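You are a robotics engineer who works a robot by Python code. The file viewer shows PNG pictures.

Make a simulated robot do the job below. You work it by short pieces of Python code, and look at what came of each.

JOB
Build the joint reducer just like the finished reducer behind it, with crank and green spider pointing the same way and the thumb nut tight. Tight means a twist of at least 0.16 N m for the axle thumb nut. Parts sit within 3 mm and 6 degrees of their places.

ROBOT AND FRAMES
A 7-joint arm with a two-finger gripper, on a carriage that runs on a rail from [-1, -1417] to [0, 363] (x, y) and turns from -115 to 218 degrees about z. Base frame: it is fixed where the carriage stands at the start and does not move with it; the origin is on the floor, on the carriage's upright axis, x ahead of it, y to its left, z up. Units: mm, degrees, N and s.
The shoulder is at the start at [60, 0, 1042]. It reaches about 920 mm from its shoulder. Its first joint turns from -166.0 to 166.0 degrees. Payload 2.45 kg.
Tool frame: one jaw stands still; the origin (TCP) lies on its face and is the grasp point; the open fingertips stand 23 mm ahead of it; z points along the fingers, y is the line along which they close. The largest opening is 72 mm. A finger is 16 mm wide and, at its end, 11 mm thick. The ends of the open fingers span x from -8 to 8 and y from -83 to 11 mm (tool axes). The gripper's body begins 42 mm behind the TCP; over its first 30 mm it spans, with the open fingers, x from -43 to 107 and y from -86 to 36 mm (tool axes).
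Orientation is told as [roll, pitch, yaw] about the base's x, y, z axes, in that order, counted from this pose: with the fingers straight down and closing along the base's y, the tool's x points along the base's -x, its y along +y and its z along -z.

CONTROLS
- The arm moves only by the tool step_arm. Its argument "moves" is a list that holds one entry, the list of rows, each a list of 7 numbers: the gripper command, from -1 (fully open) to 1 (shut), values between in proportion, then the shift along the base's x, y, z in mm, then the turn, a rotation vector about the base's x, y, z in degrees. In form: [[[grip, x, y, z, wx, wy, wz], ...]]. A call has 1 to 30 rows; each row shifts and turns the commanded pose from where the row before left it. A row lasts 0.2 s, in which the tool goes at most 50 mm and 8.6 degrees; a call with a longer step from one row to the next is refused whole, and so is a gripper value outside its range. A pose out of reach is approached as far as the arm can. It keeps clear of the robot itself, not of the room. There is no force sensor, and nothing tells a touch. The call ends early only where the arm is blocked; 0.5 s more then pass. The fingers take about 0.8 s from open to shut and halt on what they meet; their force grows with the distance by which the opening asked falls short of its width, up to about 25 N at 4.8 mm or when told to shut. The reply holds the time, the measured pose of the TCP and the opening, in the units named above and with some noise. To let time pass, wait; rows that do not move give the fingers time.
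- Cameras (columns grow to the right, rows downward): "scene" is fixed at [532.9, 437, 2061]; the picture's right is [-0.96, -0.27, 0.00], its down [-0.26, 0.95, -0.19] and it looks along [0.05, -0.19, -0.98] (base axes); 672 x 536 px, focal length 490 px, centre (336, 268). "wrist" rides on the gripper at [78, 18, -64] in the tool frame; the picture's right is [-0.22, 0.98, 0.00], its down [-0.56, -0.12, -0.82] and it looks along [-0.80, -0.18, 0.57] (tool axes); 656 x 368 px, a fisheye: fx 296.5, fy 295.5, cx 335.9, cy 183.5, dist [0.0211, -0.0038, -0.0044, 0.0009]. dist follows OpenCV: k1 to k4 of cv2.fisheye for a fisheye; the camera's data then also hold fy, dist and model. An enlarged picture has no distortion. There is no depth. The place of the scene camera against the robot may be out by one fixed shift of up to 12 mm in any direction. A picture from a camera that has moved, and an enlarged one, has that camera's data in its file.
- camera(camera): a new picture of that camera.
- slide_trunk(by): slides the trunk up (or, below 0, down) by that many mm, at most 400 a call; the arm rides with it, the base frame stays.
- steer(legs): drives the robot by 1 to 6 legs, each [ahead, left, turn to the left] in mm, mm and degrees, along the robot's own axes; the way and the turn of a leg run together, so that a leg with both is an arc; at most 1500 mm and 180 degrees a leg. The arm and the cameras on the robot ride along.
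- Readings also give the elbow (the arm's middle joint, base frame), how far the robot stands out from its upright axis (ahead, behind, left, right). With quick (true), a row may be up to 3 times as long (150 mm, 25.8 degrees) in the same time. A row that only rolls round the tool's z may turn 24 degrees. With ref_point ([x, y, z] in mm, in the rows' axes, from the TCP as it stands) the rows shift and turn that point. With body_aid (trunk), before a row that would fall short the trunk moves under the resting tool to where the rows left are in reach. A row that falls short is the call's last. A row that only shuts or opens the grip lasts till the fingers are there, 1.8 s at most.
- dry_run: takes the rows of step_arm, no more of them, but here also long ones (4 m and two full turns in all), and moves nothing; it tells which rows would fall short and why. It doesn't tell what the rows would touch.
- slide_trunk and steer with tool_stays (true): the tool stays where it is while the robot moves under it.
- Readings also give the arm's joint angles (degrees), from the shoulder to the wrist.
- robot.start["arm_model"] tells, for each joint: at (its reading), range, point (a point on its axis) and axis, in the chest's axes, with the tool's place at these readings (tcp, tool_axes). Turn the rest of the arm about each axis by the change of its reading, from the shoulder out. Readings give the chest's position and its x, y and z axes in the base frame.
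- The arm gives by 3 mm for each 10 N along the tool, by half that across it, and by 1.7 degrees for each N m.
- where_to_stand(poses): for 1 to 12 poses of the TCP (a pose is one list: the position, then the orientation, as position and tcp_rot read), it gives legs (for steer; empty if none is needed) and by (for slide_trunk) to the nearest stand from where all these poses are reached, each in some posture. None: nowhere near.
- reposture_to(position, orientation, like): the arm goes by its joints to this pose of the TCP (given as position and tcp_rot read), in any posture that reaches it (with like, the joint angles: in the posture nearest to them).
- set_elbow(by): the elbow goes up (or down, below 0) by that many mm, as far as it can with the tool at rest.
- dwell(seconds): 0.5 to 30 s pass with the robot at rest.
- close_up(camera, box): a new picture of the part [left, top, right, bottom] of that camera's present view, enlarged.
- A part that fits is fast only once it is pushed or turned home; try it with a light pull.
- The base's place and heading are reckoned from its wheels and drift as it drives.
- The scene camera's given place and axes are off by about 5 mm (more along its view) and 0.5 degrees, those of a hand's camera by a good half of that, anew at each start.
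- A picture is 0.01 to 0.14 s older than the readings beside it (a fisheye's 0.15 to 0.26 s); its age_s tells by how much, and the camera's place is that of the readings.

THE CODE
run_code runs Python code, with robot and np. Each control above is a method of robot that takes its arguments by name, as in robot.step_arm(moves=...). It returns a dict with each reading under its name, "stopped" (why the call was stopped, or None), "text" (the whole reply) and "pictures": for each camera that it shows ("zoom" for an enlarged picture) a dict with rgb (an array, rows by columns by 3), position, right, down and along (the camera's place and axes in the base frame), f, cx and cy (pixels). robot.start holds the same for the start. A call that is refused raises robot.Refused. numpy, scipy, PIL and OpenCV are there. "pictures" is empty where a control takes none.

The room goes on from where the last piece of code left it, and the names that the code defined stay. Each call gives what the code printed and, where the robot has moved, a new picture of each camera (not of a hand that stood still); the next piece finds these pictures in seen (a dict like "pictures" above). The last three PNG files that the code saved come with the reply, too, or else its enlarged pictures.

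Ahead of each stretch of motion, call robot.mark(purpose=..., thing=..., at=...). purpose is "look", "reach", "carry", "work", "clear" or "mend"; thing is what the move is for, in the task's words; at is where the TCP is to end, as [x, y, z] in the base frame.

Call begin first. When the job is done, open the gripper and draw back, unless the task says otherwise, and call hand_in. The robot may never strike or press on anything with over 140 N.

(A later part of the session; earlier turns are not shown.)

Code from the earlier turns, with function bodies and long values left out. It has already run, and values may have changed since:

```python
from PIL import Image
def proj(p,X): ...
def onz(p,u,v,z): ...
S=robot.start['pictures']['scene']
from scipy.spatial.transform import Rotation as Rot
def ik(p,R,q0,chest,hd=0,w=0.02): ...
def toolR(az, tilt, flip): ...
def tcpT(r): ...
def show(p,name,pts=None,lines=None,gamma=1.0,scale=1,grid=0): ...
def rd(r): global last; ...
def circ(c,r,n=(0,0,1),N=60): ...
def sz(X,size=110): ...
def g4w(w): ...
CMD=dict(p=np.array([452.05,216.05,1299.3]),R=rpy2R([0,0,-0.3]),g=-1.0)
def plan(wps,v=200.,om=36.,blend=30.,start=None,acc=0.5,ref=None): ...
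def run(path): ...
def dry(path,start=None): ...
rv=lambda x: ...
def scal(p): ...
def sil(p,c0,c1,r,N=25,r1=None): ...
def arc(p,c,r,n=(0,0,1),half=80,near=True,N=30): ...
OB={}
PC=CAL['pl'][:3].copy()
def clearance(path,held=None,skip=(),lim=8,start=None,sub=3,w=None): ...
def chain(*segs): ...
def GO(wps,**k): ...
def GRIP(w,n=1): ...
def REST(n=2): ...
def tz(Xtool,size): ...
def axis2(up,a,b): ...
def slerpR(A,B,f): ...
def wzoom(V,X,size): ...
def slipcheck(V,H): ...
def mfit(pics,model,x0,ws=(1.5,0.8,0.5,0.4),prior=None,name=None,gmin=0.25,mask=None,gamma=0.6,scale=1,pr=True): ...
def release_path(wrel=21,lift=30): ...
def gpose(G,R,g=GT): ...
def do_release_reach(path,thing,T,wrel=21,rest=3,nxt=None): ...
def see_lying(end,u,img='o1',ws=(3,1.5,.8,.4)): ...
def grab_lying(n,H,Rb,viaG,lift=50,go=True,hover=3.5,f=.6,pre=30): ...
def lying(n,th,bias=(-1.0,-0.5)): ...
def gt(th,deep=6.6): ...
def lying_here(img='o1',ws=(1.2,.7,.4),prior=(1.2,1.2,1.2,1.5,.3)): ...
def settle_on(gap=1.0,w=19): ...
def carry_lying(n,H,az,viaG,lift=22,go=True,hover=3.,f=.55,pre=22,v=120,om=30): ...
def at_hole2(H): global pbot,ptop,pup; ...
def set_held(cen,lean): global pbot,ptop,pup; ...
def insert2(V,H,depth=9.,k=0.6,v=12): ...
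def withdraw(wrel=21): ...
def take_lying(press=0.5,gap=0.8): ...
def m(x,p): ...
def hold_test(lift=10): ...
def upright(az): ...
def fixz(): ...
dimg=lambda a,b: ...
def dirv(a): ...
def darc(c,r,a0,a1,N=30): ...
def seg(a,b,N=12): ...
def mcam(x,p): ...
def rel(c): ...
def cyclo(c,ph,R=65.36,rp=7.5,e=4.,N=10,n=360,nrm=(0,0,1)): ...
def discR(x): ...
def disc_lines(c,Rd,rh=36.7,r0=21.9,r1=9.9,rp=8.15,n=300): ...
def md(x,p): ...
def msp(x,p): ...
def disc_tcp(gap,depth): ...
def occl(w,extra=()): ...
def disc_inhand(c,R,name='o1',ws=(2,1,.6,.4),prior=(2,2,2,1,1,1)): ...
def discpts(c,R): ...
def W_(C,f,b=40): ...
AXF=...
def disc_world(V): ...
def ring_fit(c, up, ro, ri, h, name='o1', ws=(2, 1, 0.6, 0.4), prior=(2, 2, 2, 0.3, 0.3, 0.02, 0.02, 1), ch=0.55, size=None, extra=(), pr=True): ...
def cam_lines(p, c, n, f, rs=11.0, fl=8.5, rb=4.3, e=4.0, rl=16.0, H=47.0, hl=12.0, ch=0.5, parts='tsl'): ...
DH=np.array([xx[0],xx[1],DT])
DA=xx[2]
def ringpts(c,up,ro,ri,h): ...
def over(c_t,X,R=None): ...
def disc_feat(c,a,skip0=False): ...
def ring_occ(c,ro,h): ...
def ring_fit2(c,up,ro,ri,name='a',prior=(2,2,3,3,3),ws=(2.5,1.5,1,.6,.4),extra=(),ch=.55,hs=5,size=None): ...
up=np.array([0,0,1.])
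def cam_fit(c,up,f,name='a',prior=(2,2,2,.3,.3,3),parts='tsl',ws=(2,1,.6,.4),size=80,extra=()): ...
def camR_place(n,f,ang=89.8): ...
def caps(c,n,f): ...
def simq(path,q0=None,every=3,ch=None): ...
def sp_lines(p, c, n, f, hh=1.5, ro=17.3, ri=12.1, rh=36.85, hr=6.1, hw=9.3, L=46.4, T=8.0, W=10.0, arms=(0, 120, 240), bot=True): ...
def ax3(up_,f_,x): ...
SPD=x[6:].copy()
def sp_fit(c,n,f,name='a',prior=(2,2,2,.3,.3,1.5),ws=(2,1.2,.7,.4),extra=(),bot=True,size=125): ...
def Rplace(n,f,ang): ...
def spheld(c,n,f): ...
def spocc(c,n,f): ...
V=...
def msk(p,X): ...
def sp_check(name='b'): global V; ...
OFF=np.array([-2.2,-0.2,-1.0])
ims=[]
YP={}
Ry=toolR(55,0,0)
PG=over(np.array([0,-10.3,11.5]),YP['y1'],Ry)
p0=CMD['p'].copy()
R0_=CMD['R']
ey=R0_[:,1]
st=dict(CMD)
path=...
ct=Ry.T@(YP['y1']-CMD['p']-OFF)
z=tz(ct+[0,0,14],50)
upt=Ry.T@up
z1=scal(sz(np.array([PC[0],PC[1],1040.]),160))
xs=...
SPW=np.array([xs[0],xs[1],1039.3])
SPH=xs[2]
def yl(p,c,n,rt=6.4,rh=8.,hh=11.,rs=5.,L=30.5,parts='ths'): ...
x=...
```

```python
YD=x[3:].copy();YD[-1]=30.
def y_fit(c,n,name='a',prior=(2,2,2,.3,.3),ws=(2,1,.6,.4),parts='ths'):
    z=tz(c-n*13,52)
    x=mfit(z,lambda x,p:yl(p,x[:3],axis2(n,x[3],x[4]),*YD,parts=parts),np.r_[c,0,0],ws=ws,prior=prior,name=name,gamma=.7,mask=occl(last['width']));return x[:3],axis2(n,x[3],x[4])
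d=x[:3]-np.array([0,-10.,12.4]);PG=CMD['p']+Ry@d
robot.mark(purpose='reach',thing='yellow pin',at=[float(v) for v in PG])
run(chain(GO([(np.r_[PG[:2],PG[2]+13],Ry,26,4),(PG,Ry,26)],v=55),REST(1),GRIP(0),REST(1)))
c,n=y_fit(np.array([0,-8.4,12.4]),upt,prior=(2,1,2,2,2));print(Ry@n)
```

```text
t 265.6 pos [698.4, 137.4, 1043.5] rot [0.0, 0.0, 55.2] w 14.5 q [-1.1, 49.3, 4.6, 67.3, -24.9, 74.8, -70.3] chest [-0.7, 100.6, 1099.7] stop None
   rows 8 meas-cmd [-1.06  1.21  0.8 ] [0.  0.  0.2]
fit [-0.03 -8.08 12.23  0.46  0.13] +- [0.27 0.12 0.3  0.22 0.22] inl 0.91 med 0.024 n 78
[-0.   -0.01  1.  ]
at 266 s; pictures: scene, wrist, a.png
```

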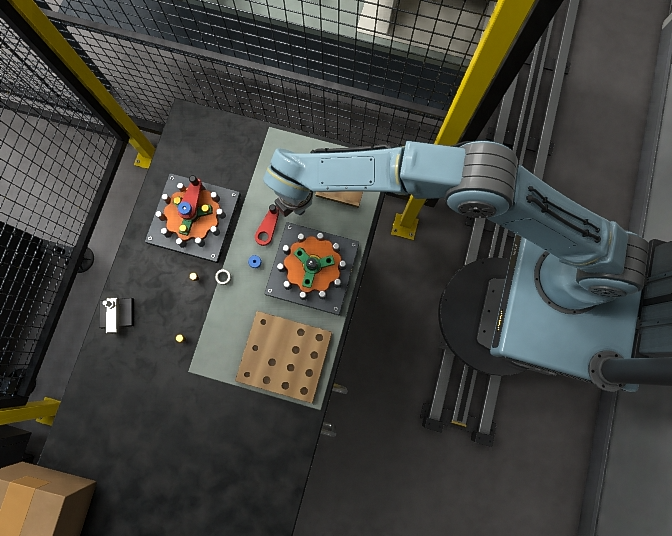

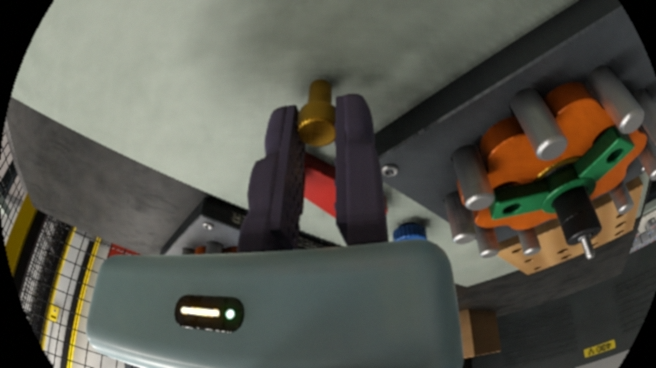

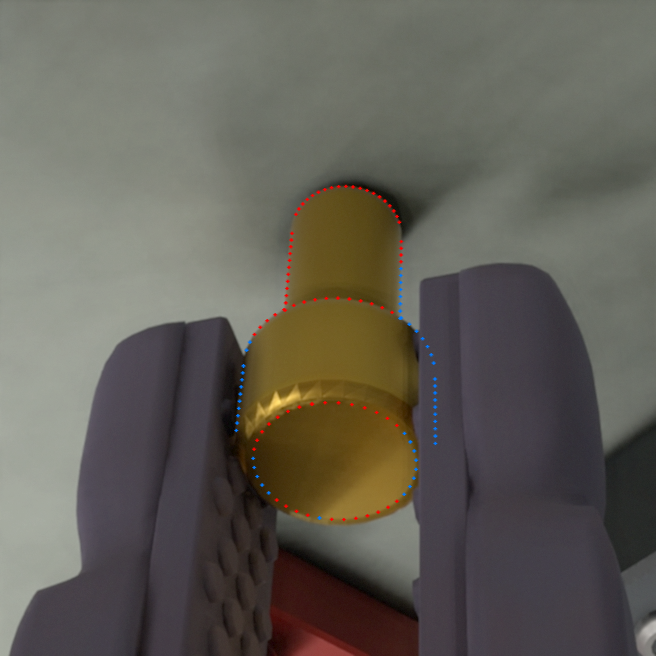

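```python
cy,ny=c.copy(),upt.copy()
def HOLE(a): return np.r_[SPW[:2],1039.3]+dirv(SPH+a-210)*36.8
SPW=np.array([635.85,251.15,1039.3]);SPH=210.45
def yheld(c,n): return np.vstack([circ(c-n*h,r_,n,N=16) for h,r_ in((0,8),(11,8),(20,5),(30,5))])
OB.pop('y1',None)
H=HOLE(90);PF=over(cy,H+[0,0,11.3],Ry);print(PF)
p0=CMD['p'].copy()
path=chain(GO([(p0+[0,0,30],Ry,0,20),(np.array([690,195,1100.]),Ry,0,25),(np.array([668,285,1100.]),Ry,0,25),(PF+[2,0,34],Ry,0,6),(PF+[0,0,22.5],Ry,0)],v=85,acc=.6),REST(3))
clearance(path,held=yheld(cy,ny),w=16,lim=12)
robot.mark(purpose='carry',thing='yellow pin',at=[float(v) for v in PF])
run(path)
c,n=y_fit(cy,ny,prior=(1,1,1,2,2))
def sp_feat():
    F={}
    L=sp_lines(dict(position=[0,0,0]),SPW,up,dirv(SPH),*SPD[:3],36.8,5.75,9.5,46.8,bot=False)
    own=('sp90','sp210','sp330','sphub','disc','ringin')
    for i in range(3):F['ga%d'%i]=(L[2+4*i].mean(0),40,(lambda p,l=L[3+4*i:6+4*i]:l),own)
    return F
def yocc(c,n): return [('l',c-n*3,c-n*8,9.),('l',c-n*10,c-n*27,5.7)]
def y_check(a,c,n,img='b',d0=(0,0,0)):
    global V
    V=locate6(held=yocc(c,n),extra=dict(**disc_feat(DH+[0,.3,0],DA,True),**AXF),skip=('s0','s1','s2','s3','dh0','dh1','dh2'),ws=(2.5,1.5,1,.6,.4),rp=.15,d0=d0)
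    B=V['p']+V['R']@(c-n*30);H=HOLE(a);print('pin bottom',B,'axis',V['R']@n,'hole',H,'err',B-H)
    z=wzoom(V,H+[0,0,4],46)
    show(z,img,gamma=.6,lines=[circ(H,6.6),circ(H-[0,0,1],5.4),circ(H*[1,1,0]+[0,0,B[2]],5)]+yl(z,V['p']+V['R']@c,V['R']@n,*YD))
    return B-H
e=y_check(90,c,n)
```

```text
[ 631.12  292.76 1063.83]
clear(20 rows): {'held-mat': (1.3, 0), 'held-sp90': (4.1, 16), 'held-table': (6.9, 0), 'fmov-camin': (11.5, 19), 'held-inh342': (11.8, 9)}
t 269.7 pos [630.1, 293.3, 1086.1] rot [0.0, 0.0, 55.2] w 14.5 q [-15.9, 41.3, 5.3, 75.6, -24.8, 74.6, -54.5] chest [-0.6, 100.6, 1099.7] stop None
   rows 20 meas-cmd [-1.02  0.54 -0.23] [0.  0.  0.2]
fit [ 0.1  -8.07 12.11  0.37 -0.02] +- [0.32 0.13 0.39 0.22 0.23] inl 0.86 med 0.033 n 78
fit [ 0.57 -0.75 -0.19  0.02 -0.06 -0.07] +- [0.04 0.04 0.04 0.02 0.03 0.02] inl 0.90 med 0.059 n 280
    ['h18', 'h126', 'h306', 'h342', 'q1', 'd1', 'd4', 'd5', 'axtop'] true-cmd [-1.2  -0.72 -1.43] read-true [0.15 1.28 0.86]
pin bottom [ 636.62  287.49 1042.79] axis [-0.   -0.01  1.  ] hole [ 635.56  287.95 1039.3 ] err [ 1.06 -0.46  3.49]
at 270 s; pictures: scene, wrist, a.png, b.png
```

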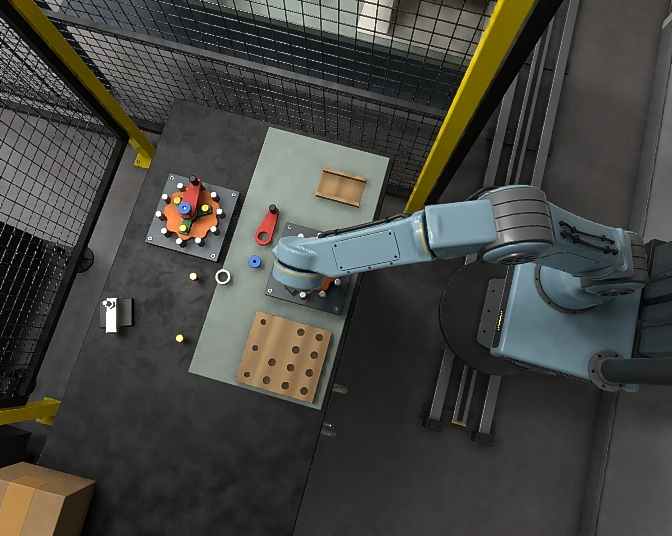

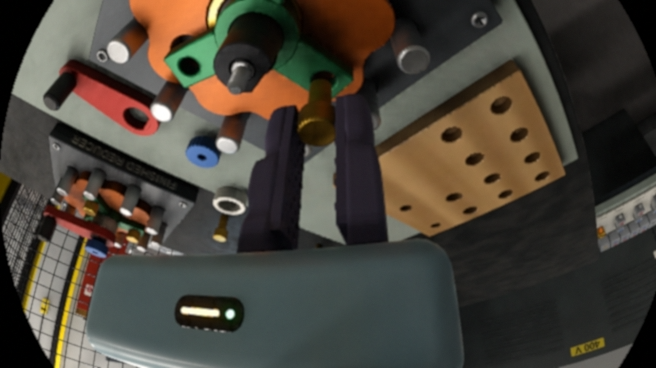

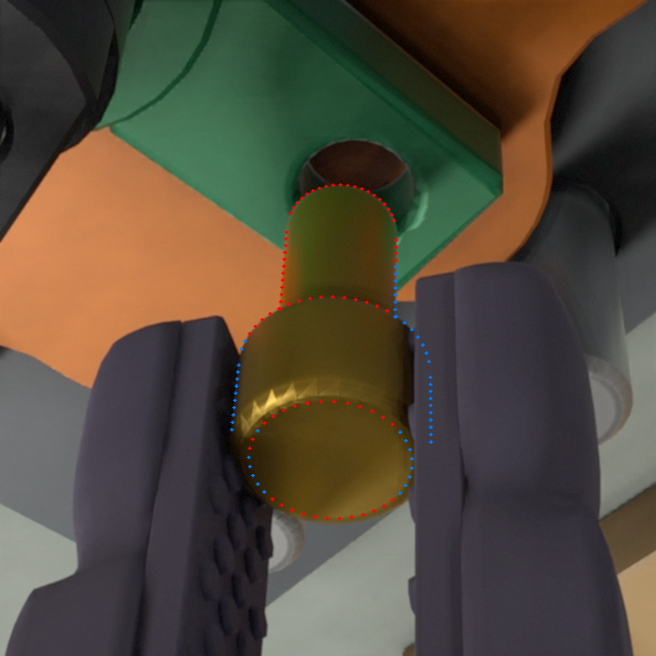

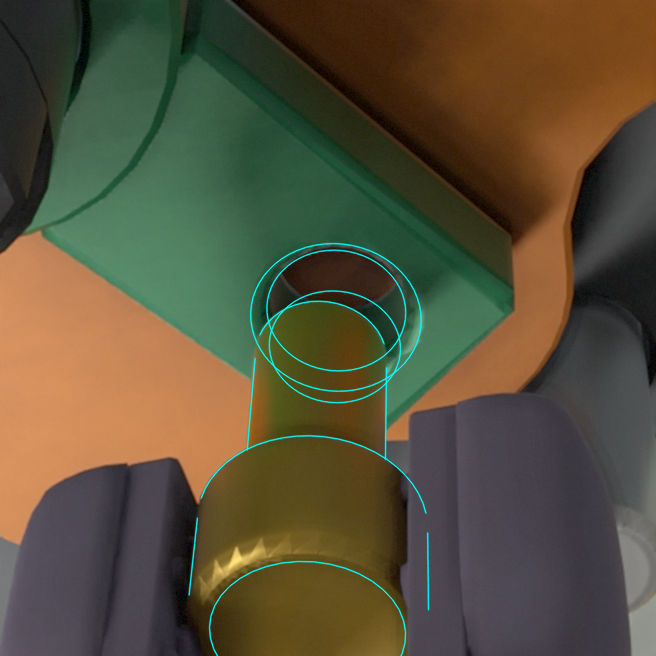

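```python
def y_insert(a,e,c,n,depth=16.3):
    R_=CMD['R'];P=CMD['p']-np.r_[e[:2]*.9,0]
    run(chain(GO([(P+[0,0,-min(1.5,e[2]-1.5)],R_,0,1),(P+[0,0,-e[2]-depth],R_,0)],v=20),REST(2)))
    c2,n2=y_fit(c,n,prior=(1,1,1,2,2),parts='th');print('slip',c2-c)
    return y_check(a,c2,n2),c2,n2
e,c,n=y_insert(90,e,c,n)
```

```text
t 271.8 pos [626.5, 294.7, 1066.7] rot [0.0, 0.0, 55.2] w 14.5 q [-15.9, 42.2, 5.4, 77.4, -23.9, 71.3, -53.0] chest [-0.7, 100.6, 1099.7] stop None
   rows 10 meas-cmd [-3.67  1.53  0.16] [0.  0.  0.2]
fit [ 0.58 -8.24 11.94  2.93  0.44] +- [0.38 0.15 0.45 0.56 0.87] inl 0.67 med 0.090 n 43
slip [ 0.48 -0.17 -0.17]
fit [ 0.89 -0.58 -0.04  0.07 -0.   -0.14] +- [0.03 0.03 0.04 0.02 0.03 0.02] inl 0.84 med 0.064 n 276
    ['h18', 'h126', 'h306', 'h342', 'q1', 'd1', 'd4', 'd5', 'axtop'] true-cmd [-1.88 -0.17 -1.01] read-true [-1.16  1.49  0.96]
pin bottom [ 635.52  289.35 1023.64] axis [-0.03 -0.05  1.  ] hole [ 635.56  287.95 1039.3 ] err [ -0.04   1.4  -15.66]
at 272 s; pictures: scene, wrist, a.png, b.png
```

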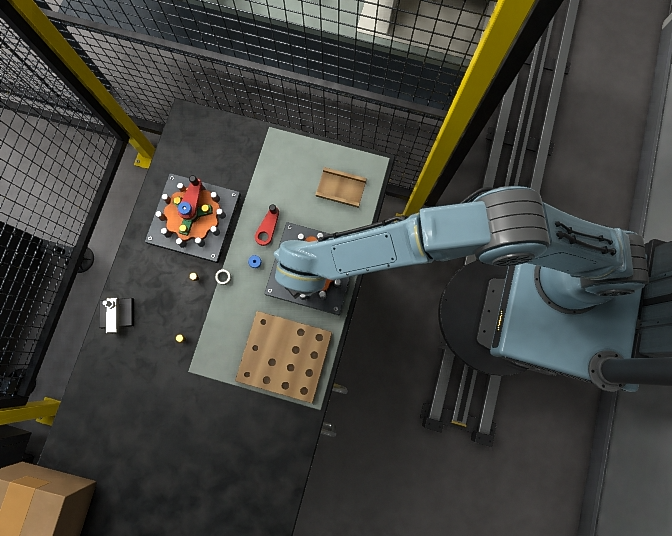

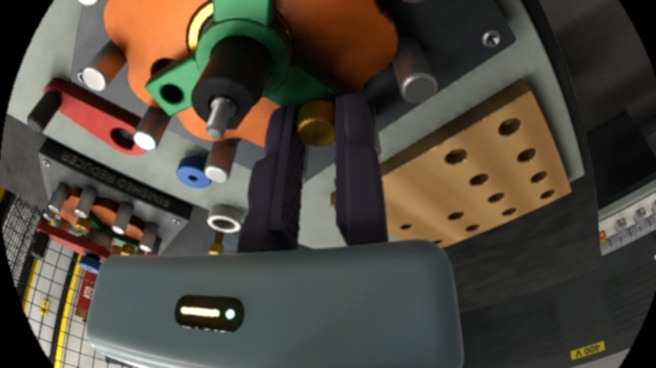

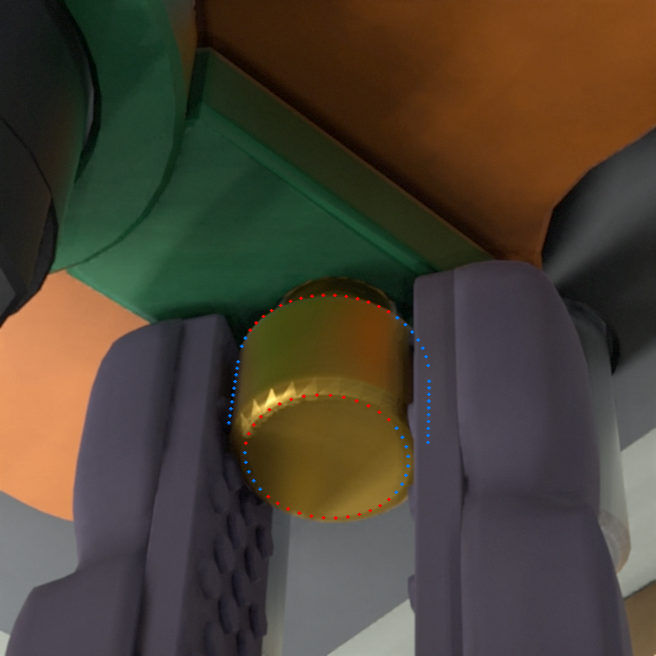

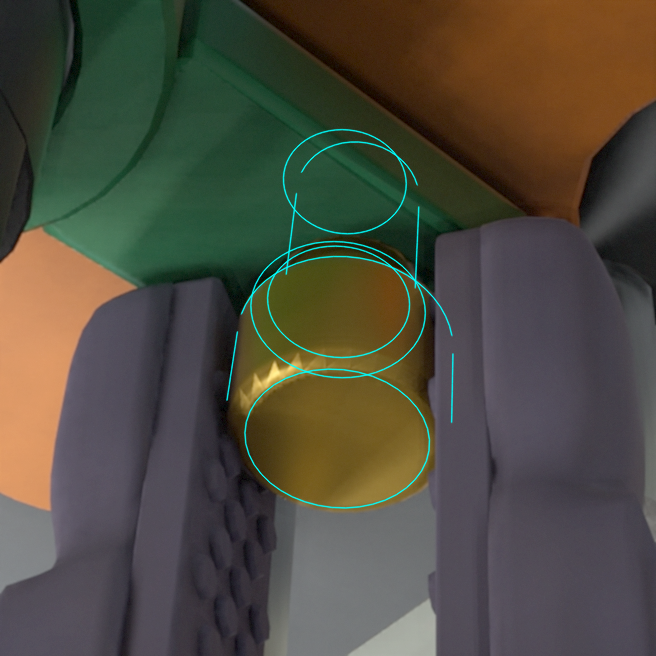

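```python
OB['yin90']=('c',HOLE(90)[:2],8,1039.,1050.6)
p0=CMD['p'].copy();R0_=CMD['R'];ey=R0_[:,1]
R3=toolR(12,30,0)
st=dict(CMD);st['g']=g4w(25)
path=plan([(p0+ey*2+[0,0,1.5],R0_,25,1.5),(p0+ey*2+[0,0,24],R0_,25,12),(np.array([690,340,1095.]),slerpR(R0_,R3,.45),25)],v=120,om=36,start=st,acc=.6)
clearance(path,start=st,lim=12);simq(path)
do_release_reach(path,'yellow pin',YP['y3'],wrel=25,rest=1,nxt='yellow pin')
pb,Rb=tcpT(last)
r=rd(robot.steer(legs=[[0,260,0]],tool_stays=True));print(r['text'])
pa,Ra=tcpT(r);print(pa-pb,np.degrees(Rot.from_matrix(Ra@Rb.T).as_rotvec()))
z1=scal(sz(np.array([PC[0],PC[1],1040.]),160));show(z1,'b',gamma=.6,lines=[circ(HOLE(90)+[0,0,11.3],6.5)])
```

```text
clear(8 rows): {'ffix-yin90': (0.1, 0), 'ffix-sp90': (4.5, 0), 'fmov-sphub': (5.0, 0), 'fmov-sp90': (5.9, 0), 'fmov-yin90': (7.6, 1), 'ffix-inh90': (8.2, 0), 'fmov-camin': (11.3, 1)}
[[  0 -16  42   5  77 -24  71 -53   0]
 [  3 -17  42   4  72 -22  71 -47   0]
 [  6 -20  45   2  67 -18  64 -33   0]
 [  7 -20  46   2  66 -18  64 -32   0]]
t 272.4 pos [626.6, 294.7, 1066.7] rot [0.0, 0.0, 55.2] w 24.4 q [-15.9, 42.2, 5.4, 77.4, -23.9, 71.3, -53.0] chest [-0.7, 100.6, 1099.7] stop None
   rows 1 meas-cmd [-3.57  1.53  0.16] [0.  0.  0.2]
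t 274.5 pos [687.9, 341.0, 1095.1] rot [-2.9, -13.2, 36.5] w 24.4 q [-20.0, 45.4, 1.8, 66.5, -18.1, 63.9, -32.1] chest [-0.8, 100.6, 1099.7] stop None
   rows 9 meas-cmd [-2.1  1.   0.1] [-0.14  0.21  0.15]
t 280.3 pos [687.7, 338.5, 1095.2] rot [-2.9, -13.2, 36.2] w 24.4 q [6.1, 39.2, 4.5, 78.9, -11.4, 58.3, -57.1] chest [2.1, 360.8, 1098.9] stop None
t: 280.3
position: [687.7, 338.5, 1095.2]
tcp_rot: [-2.9, -13.2, 36.2]
width: 24.4
joint angles: [6.1, 39.2, 4.5, 78.9, -11.4, 58.3, -57.1]
elbow: [345.5, 332.7, 1387.8]
trunk travel left (down, up): [-583.0, 7.0]
robot x, y, heading: [4.7, 362.6, -0.3]
stands out: [742.0, 228.0, 239.0, 1988.0]
chest position: [2.1, 360.8, 1098.9]
chest axes: [[1.0, -0.0068, 0.0], [0.0068, 1.0, 0.0], [0.0, 0.0, 1.0]]
[-0.2 -2.5  0.1] [ 0.   0.  -0.3]
at 280 s; pictures: scene, wrist, b.png
```

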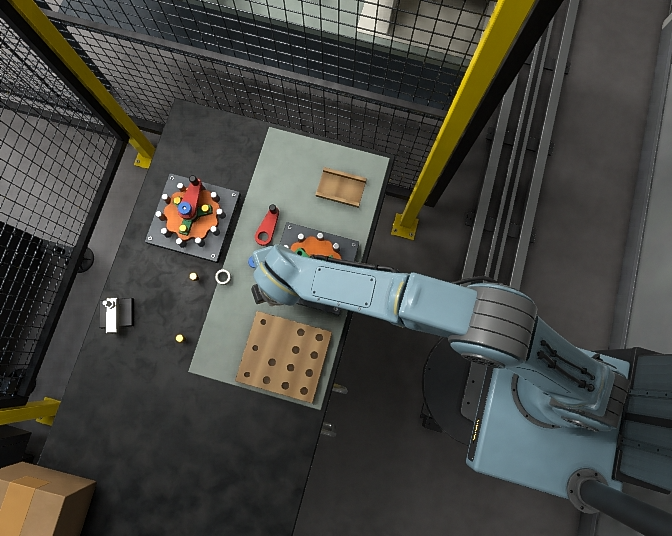

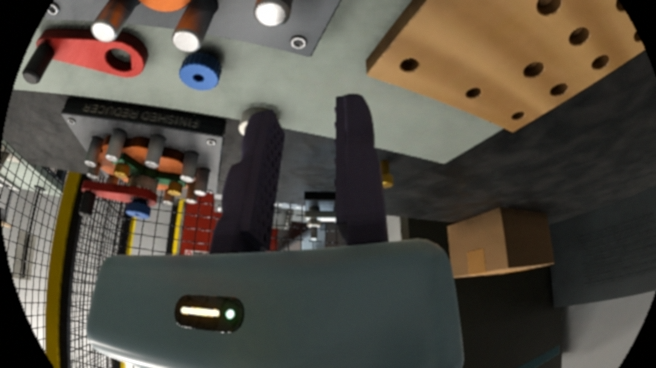

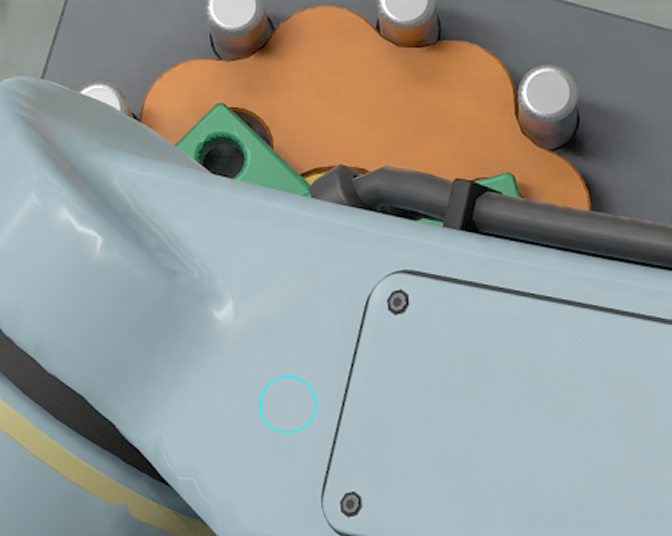

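```python
CMD['p']=pa+[.8,-.5,0];CMD['R']=Ra.copy();OFF=np.array([-1.,0,-.9])
V=locate6(img='b',skip=(),ws=(5,3,2,1,.6,.4),rp=.2)
YP['y2']=onz(scal(S),*proj(scal(S),YP['y2'])[0],1024.4);YP['y3']=onz(scal(S),*proj(scal(S),YP['y3'])[0],1024.4);print(YP)
for k in('y2','y3'):OB[k]=('c',YP[k][:2],8,994.4,1024.4)
for tl in(29,30,31,32,33):
  for k,az in(('y3',8),('y3',16),('y2',-2),('y2',-12)):
    R_=toolR(az,tl,0);P=YP[k]-[0,0,5.5]-R_@np.array([0,-10,15.])
    q,e,er=ik(P,R_,np.array([0,55,0,55,-15,60,-20.]),np.array(last['chest position']),w=0.05);print(k,az,tl,q.round(0),round(e,1))
```

```text
fit [-0.33 -1.09 -0.41  0.06 -0.18 -0.04] +- [0.13 0.06 0.06 0.04 0.09 0.03] inl 0.74 med 0.061 n 150
    ['h18', 'h54', 'h342', 's2', 'q0', 'q1'] true-cmd [-1.09 -0.91 -1.44] read-true [0.88 1.57 1.18]
{'y1': array([ 705.5 ,  127.68, 1028.  ]), 'y2': array([ 874.6 ,  338.59, 1024.4 ]), 'y3': array([ 860.09,  470.14, 1024.4 ])}
y3 8 29 [ -9.  66.  -0.  38. -15.  55. -14.] 0.0
y3 16 29 [ -6.  66.   4.  38. -14.  55. -24.] 0.0
y2 -2 29 [  0.  69.  -2.  32. -15.  59. -15.] 0.1
y2 -12 29 [ -2.  70.  -7.  28. -17.  63.  -3.] 0.1
y3 8 30 [ -9.  65.   0.  40. -14.  53. -13.] 0.0
y3 16 30 [ -6.  65.   5.  40. -14.  53. -23.] 0.0
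y2 -2 30 [  0.  68.  -1.  34. -14.  56. -14.] 0.0
y2 -12 30 [ -2.  69.  -7.  31. -16.  59.  -2.] 0.1
y3 8 31 [ -9.  64.   0.  42. -14.  50. -12.] 0.0
y3 16 31 [ -6.  64.   5.  42. -13.  50. -22.] 0.0
y2 -2 31 [  0.  67.  -1.  37. -13.  53. -13.] 0.0
y2 -12 31 [ -3.  68.  -7.  34. -15.  56.  -1.] 0.0
y3 8 32 [ -9.  64.   0.  44. -13.  47. -11.] 0.0
y3 16 32 [ -6.  64.   6.  44. -13.  48. -22.] 0.0
y2 -2 32 [  0.  66.  -1.  39. -13.  50. -12.] 0.0
y2 -12 32 [ -3.  67.  -7.  36. -15.  53.   0.] 0.0
y3 8 33 [ -8.  63.   0.  45. -13.  45. -11.] 0.0
y3 16 33 [ -5.  63.   6.  46. -12.  45. -21.] 0.0
y2 -2 33 [  0.  65.  -1.  41. -12.  48. -11.] 0.0
y2 -12 33 [ -3.  66.  -8.  38. -14.  50.   1.] 0.0
at 280 s; pictures: b.png
```

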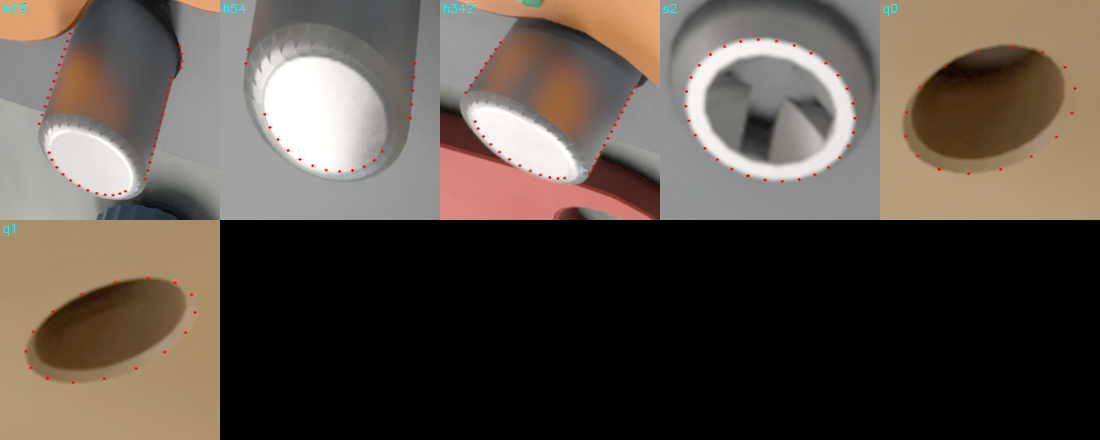

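```python
OFF=np.array([-1.,-.7,-1.1])
R3=toolR(16,30,0);upt=R3.T@up
TG=np.array([1.5,-10.2,17.5])+upt*5.65      # head top in tool frame at the grasp
PG=over(TG,YP['y3'],R3);PA=PG-R3[:,2]*20;print(PG,PA)
path=chain(GO([(PA+[-45,-28,28],R3,26,40),(PA,R3,26)],v=150,acc=.6),REST(3))
clearance(path+[(PG,R3,g4w(26))],lim=14);simq(path);dry(path+[(PG,R3,g4w(26))])
robot.mark(purpose='reach',thing='yellow pin',at=[float(v) for v in PG])
run(path)
pm=tcpT(last)[0]
c,n=y_fit(R3.T@(YP['y3']-(pm-[.7,1.2,1.1])*.6-(CMD['p']+OFF)*.4),upt,ws=(3,2,1,.6,.4),prior=(2,2,2,.2,.2));print(c,CMD['p']+OFF+R3@c)
z1=scal(sz(np.array([PC[0],PC[1],1040.]),160));show(z1,'b',gamma=.6,lines=[circ(HOLE(90)+[0,0,11.3],6.5)])
```

```text
[ 851.12  478.59 1035.76] [ 841.5   475.84 1053.08]
clear(15 rows): {'ffix-y3': (2.6, 14), 'fmov-y3': (7.4, 14)}
[[  0   6  39   4  79 -11  58 -56   0]
 [  3   2  43   3  73  -7  52 -45   0]
 [  6  -5  50   0  63  -3  46 -30   0]
 [  9  -8  61  -3  45  -4  52 -27   0]
 [ 12  -8  62  -3  44  -5  53 -27   0]
 [ 13  -8  62  -3  44  -5  53 -27   0]]
dry: every row is in reach
t 283.2 pos [842.4, 477.0, 1052.9] rot [-0.1, -29.9, 16.2] w 25.8 q [-8.7, 62.3, -2.5, 42.1, -5.6, 53.8, -27.0] chest [2.2, 360.9, 1098.9] stop None
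   rows 14 meas-cmd [ 0.9   1.16 -0.18] [-0.11  0.07  0.15]
fit [ -0.22 -10.52  31.25   0.16   0.06] +- [0.16 0.06 0.25 0.13 0.1 ] inl 0.85 med 0.040 n 127
[ -0.22 -10.52  31.25] [ 858.61  469.38 1025.02]
at 283 s; pictures: scene, wrist, a.png, b.png
```

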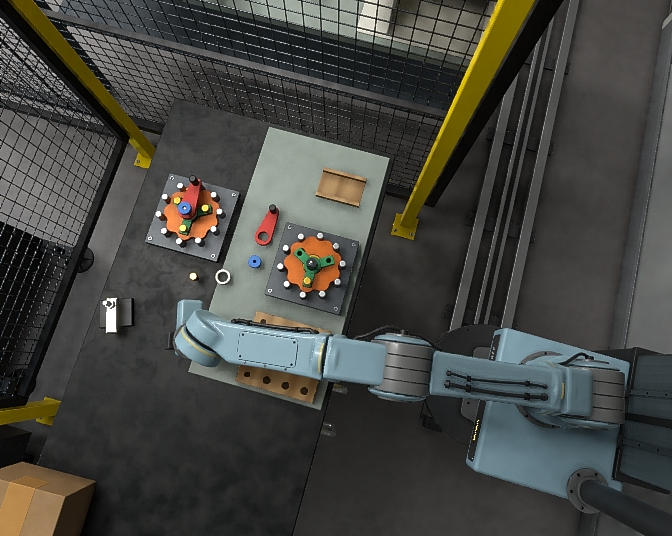

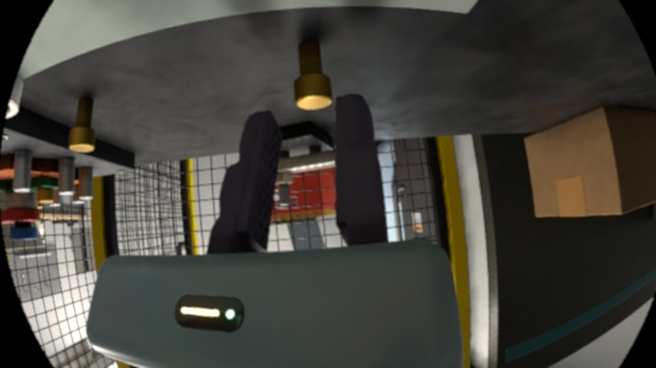

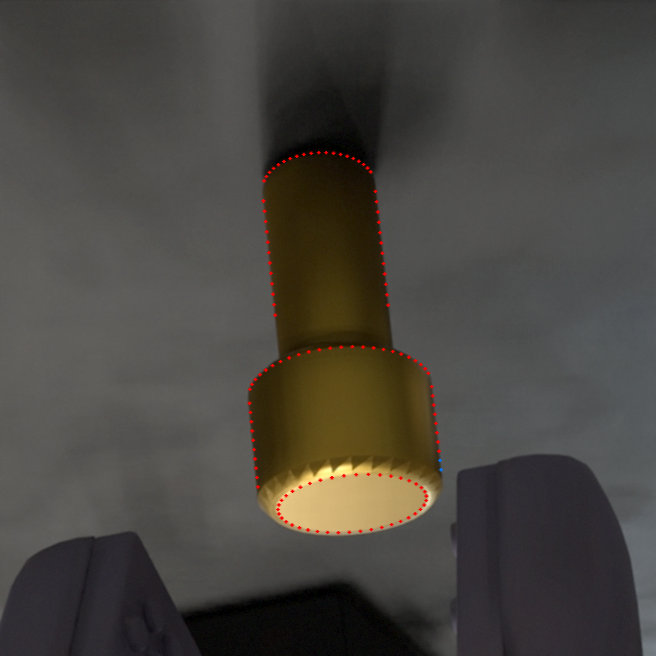

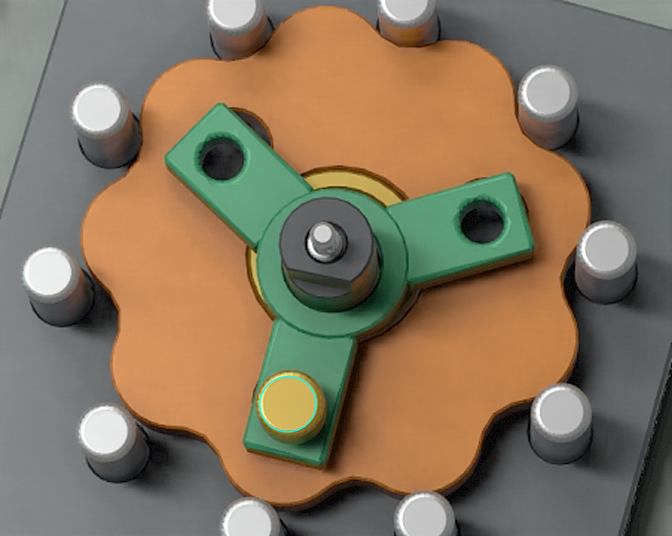

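```python
def sp_scene(z1,free,name='b'):
    global SPW,SPH
    def m(x,p):
        L=sp_lines(p,np.array([x[0],x[1],1039.3]),up,dirv(x[2]),*SPD[:3],36.8,5.7,9.53,47.,bot=False)
        return L[:1]+[l for i,l in enumerate(L[2:]) if i%4]
    xs=mfit(z1,m,[SPW[0],SPW[1],SPH],ws=(1.2,.7,.4),prior=(2,2,1),name=name)
    SPW=np.array([xs[0],xs[1],1039.3]);SPH=xs[2];out={}
    for a in free:
        H=HOLE(a);xh=mfit(z1,lambda x,p:[circ(np.array([x[0],x[1],1038.5]),5.41,N=40)],H[:2],ws=(.8,.5,.3),prior=(1,1),pr=False);print(a,H,xh);out[a]=np.r_[(xh+H[:2])/2,1039.3]
    return out
HH=sp_scene(z1,(210,330))
d=c-(TG+[0,.2,0]);PG=CMD['p']+R3@d
run(chain(GO([(PG,R3,26)],v=50),REST(1),GRIP(0),REST(1)))
c,n=y_fit(TG+[0,2.1,0],upt,prior=(2,1,2,2,2));print(R3@n,c+(-n*5.65))
```

```text
fit [635.69 251.26 210.76] +- [0.03 0.03 0.06] inl 0.73 med 0.079 n 165
210 [ 604.07  232.43 1039.3 ] [604.43 231.95]
330 [ 667.8   233.28 1039.3 ] [668.03 233.6 ]
t 285.1 pos [850.7, 477.0, 1035.1] rot [-0.1, -29.9, 16.2] w 14.1 q [-8.7, 65.5, -2.5, 38.4, -5.8, 54.5, -27.1] chest [2.1, 360.9, 1098.9] stop None
   rows 8 meas-cmd [ 1.01 -0.64 -1.27] [-0.11  0.07  0.15]
fit [-0.65 -7.85 11.34  2.6  -0.62] +- [0.2  0.12 0.23 0.29 0.27] inl 0.88 med 0.023 n 84
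[-0.05 -0.    1.  ] [ 1.95 -7.91 16.35]
at 285 s; pictures: scene, wrist, b.png, a.png
```

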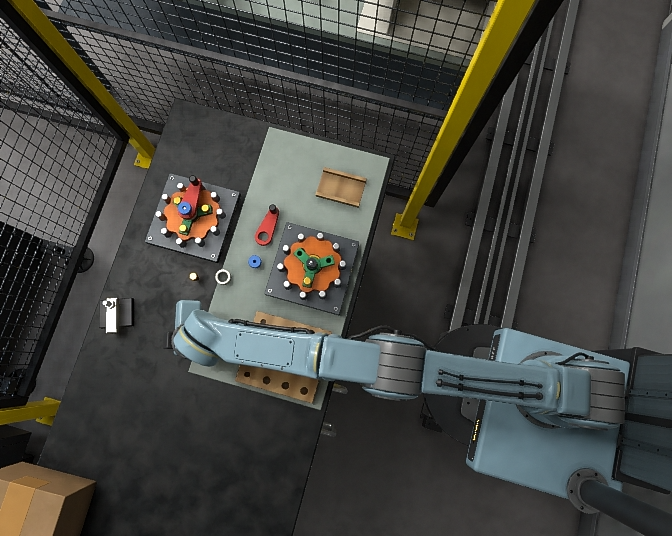

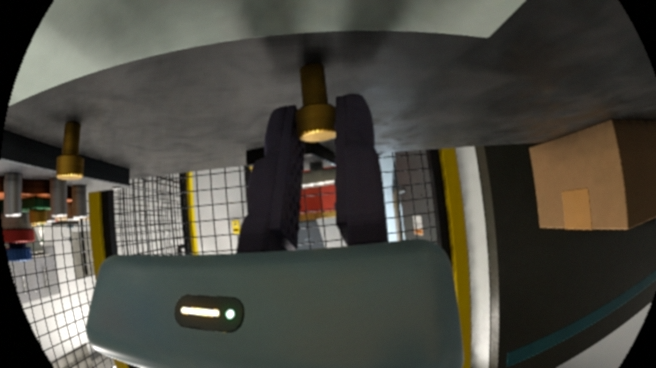

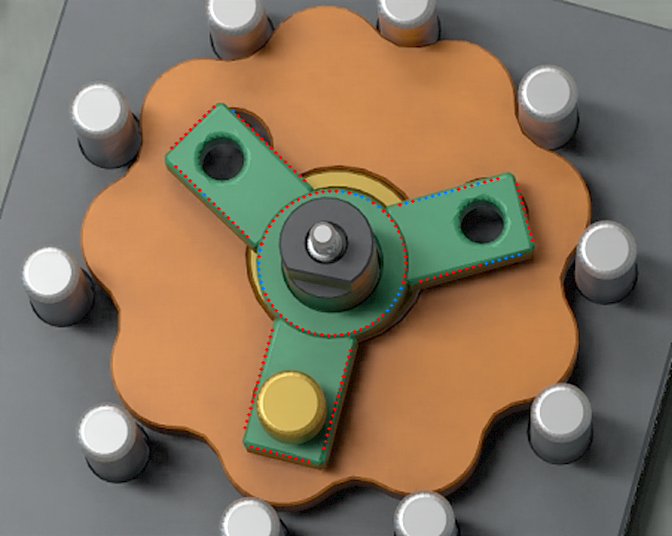

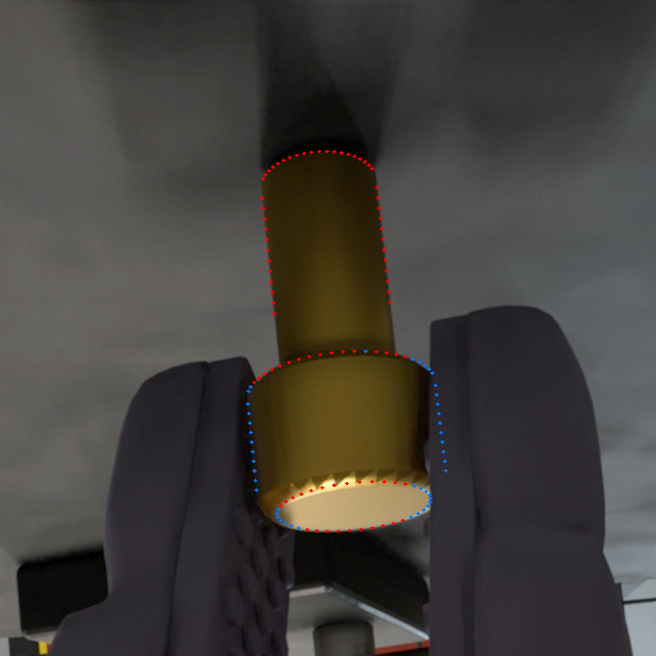

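```python
cy,ny=c.copy(),n.copy()
def Rpin(n,az):
    R_=toolR(az,30,0);v=R_@n;a=np.cross(v,up);return rv(a/np.linalg.norm(a)*np.degrees(np.arccos(v@up)))@R_
OB.pop('y3',None)
Rq=Rpin(ny,28);H=HH[210];PF=over(cy,H+[0,0,11.3],Rq);print(PF)
p0=CMD['p'].copy()
path=chain(GO([(p0+[-6,-2,34],R3,0,20),(np.array([720,385,1108.]),slerpR(R3,Rq,.4),0,50),(np.array([600,300,1108.]),Rq,0,40),(PF+[-3,4,38],Rq,0,8),(PF+[0,0,22.5],Rq,0)],v=95,acc=.6),REST(3))
clearance(path+[(PF+[0,0,6],Rq,1.)],held=yheld(cy,ny),w=16,lim=14);simq(path+[(PF+[0,0,6],Rq,1.)]);dry(path)
```

```text
[ 596.5   237.02 1061.55]
clear(29 rows): {'held-sp210': (-7.6, 28), 'held-disc': (-1.9, 28), 'held-table': (3.3, 0), 'ffix-sp210': (4.0, 28), 'fmov-sp210': (4.9, 28), 'held-ringin': (8.0, 28), 'held-plate': (9.7, 28), 'ffix-sphub': (10.9, 28), 'fmov-axle': (11.1, 21), 'fmov-inh234': (11.2, 28), 'fmov-sphub': (11.7, 28), 'held-sphub': (11.9, 28), 'fmov-disc': (12.2, 28), 'ffix-disc': (12.5, 28), 'ffix-camin': (13.0, 24)}
[[  0  -8  64  -2  40  -5  54 -27   0]
 [  3  -7  58  -2  47  -5  53 -28   0]
 [  6  -3  49   1  65  -2  45 -32   0]
 [  9   2  41   5  77   0  40 -36   0]
 [ 12   8  35   9  88   3  37 -42   0]
 [ 15  16  31  14  97   6  35 -50   0]
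 [ 18  25  27  19 104   9  34 -59   0]
 [ 21  33  27  21 105  10  36 -68   0]
 [ 24  35  30  21 105  10  34 -70   0]
 [ 27  35  30  21 105  10  34 -70   0]
 [ 28  36  31  22 106  11  32 -70   0]]
dry: every row is in reach
at 285 s; pictures: scene, wrist
```

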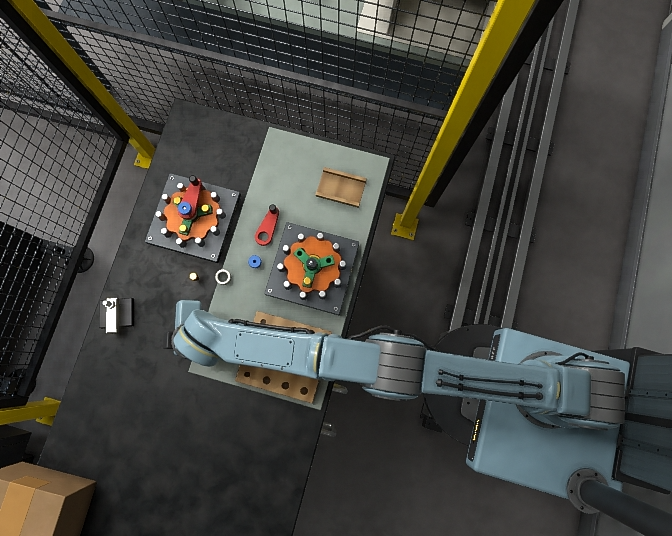

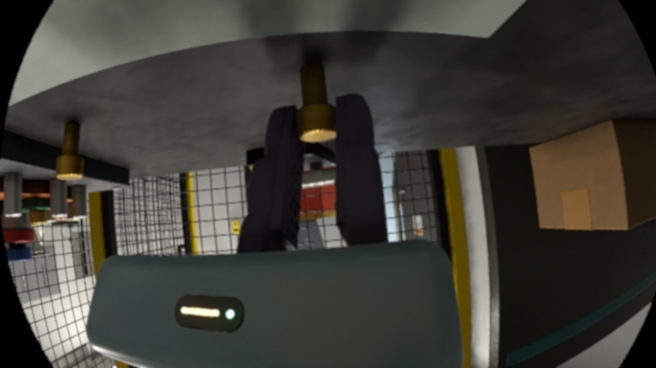

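```python
robot.mark(purpose='carry',thing='yellow pin',at=[float(v) for v in PF])
run(path)
c,n=y_fit(cy,ny,prior=(1,1,1,2,2))
def HOLE(a): return HH[a] if a in HH else np.r_[SPW[:2],1039.3]+dirv(SPH+a-210)*36.8
e=y_check(210,c,n)
Cw=V['p']+V['R']@c
z1=scal(sz(Cw-[0,0,20],80));show(z1,'c',gamma=.6,lines=yl(z1,Cw,V['R']@n,*YD)+[circ(HOLE(210)-[0,0,.8],5.4)])
```

```text
t 290.8 pos [596.7, 237.3, 1083.4] rot [0.5, -27.4, 27.8] w 14.1 q [35.1, 30.1, 22.2, 104.4, 9.3, 33.9, -68.8] chest [2.2, 360.9, 1098.9] stop None
   rows 28 meas-cmd [ 0.2   0.28 -0.65] [-0.16 -0.09  0.04]
fit [-0.22 -7.73 11.03  0.2   0.05] +- [0.19 0.12 0.23 0.28 0.28] inl 0.76 med 0.048 n 88
fit [-0.52 -0.94 -1.06  0.03 -0.18 -0.06] +- [0.04 0.03 0.04 0.02 0.03 0.02] inl 0.79 med 0.080 n 356
    ['h90', 'h126', 'h162', 'h198', 'h234', 'h270', 'h306', 'q0', 'd1', 'd2', 'd3', 'd4'] true-cmd [-1.21 -1.25 -2.67] read-true [1.13 1.63 1.44]
pin bottom [ 603.77  231.46 1041.65] axis [-0.01  0.    1.  ] hole [ 604.25  232.19 1039.3 ] err [-0.47 -0.73  2.35]
at 291 s; pictures: scene, wrist, a.png, b.png, c.png
```

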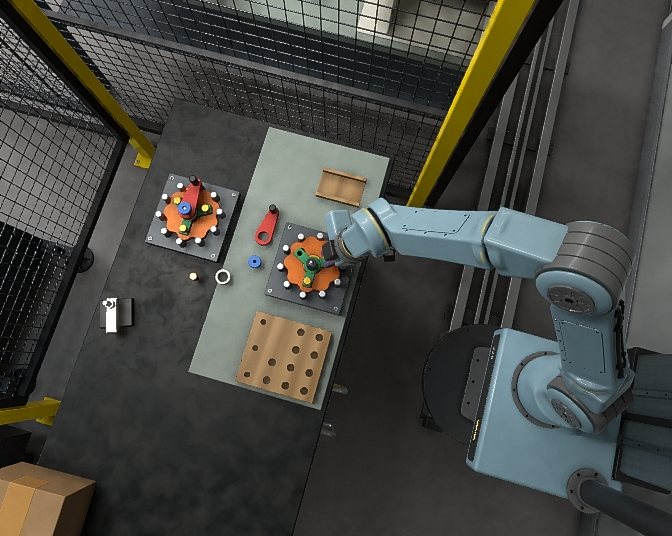

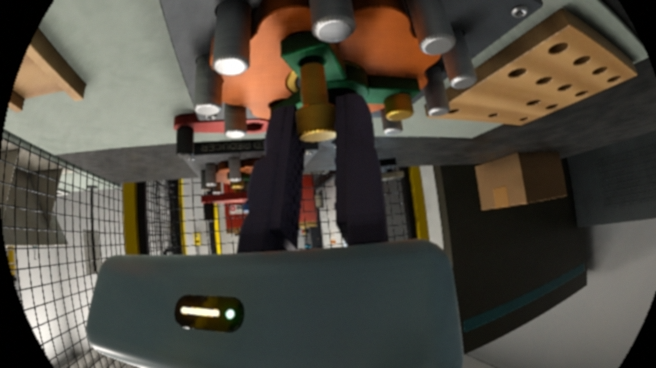

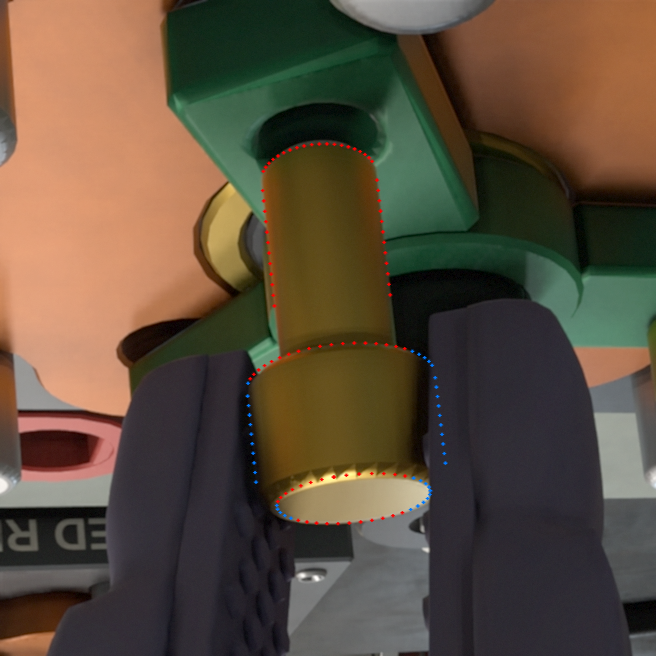

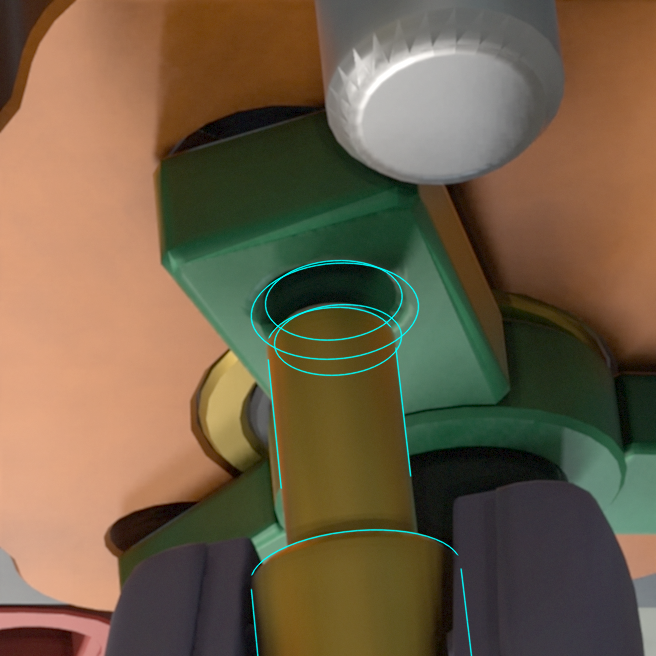

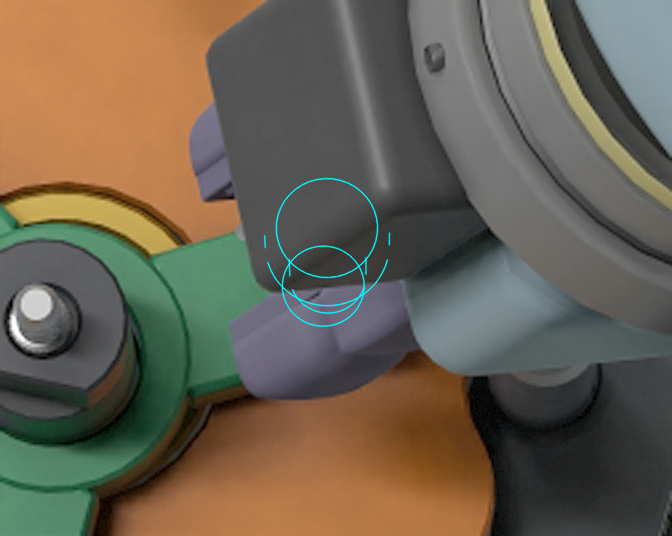

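```python
e,c,n=y_insert(210,e,c,n,depth=13.2)
```

```text
t 292.7 pos [597.0, 238.6, 1068.6] rot [0.5, -27.4, 27.8] w 14.1 q [35.2, 31.5, 22.5, 105.3, 10.1, 31.4, -68.8] chest [2.2, 360.9, 1098.9] stop None
   rows 9 meas-cmd [0.08 0.93 0.1 ] [-0.16 -0.09  0.04]
fit [-0.51 -7.7  11.36  0.55  0.07] +- [0.33 0.18 0.38 0.53 0.79] inl 0.84 med 0.054 n 43
slip [-0.29  0.03  0.34]
fit [-0.69 -0.4  -1.28 -0.03 -0.07 -0.01] +- [0.04 0.03 0.03 0.03 0.04 0.02] inl 0.82 med 0.077 n 373
    ['h90', 'h126', 'h162', 'h198', 'h234', 'h270', 'h306', 'q0', 'd1', 'd2', 'd3', 'd4'] true-cmd [-1.3  -0.89 -2.24] read-true [1.37 0.91 2.33]
pin bottom [ 604.65  232.83 1026.37] axis [-0.01 -0.    1.  ] hole [ 604.25  232.19 1039.3 ] err [  0.4    0.63 -12.93]
at 293 s; pictures: scene, wrist, a.png, b.png
```

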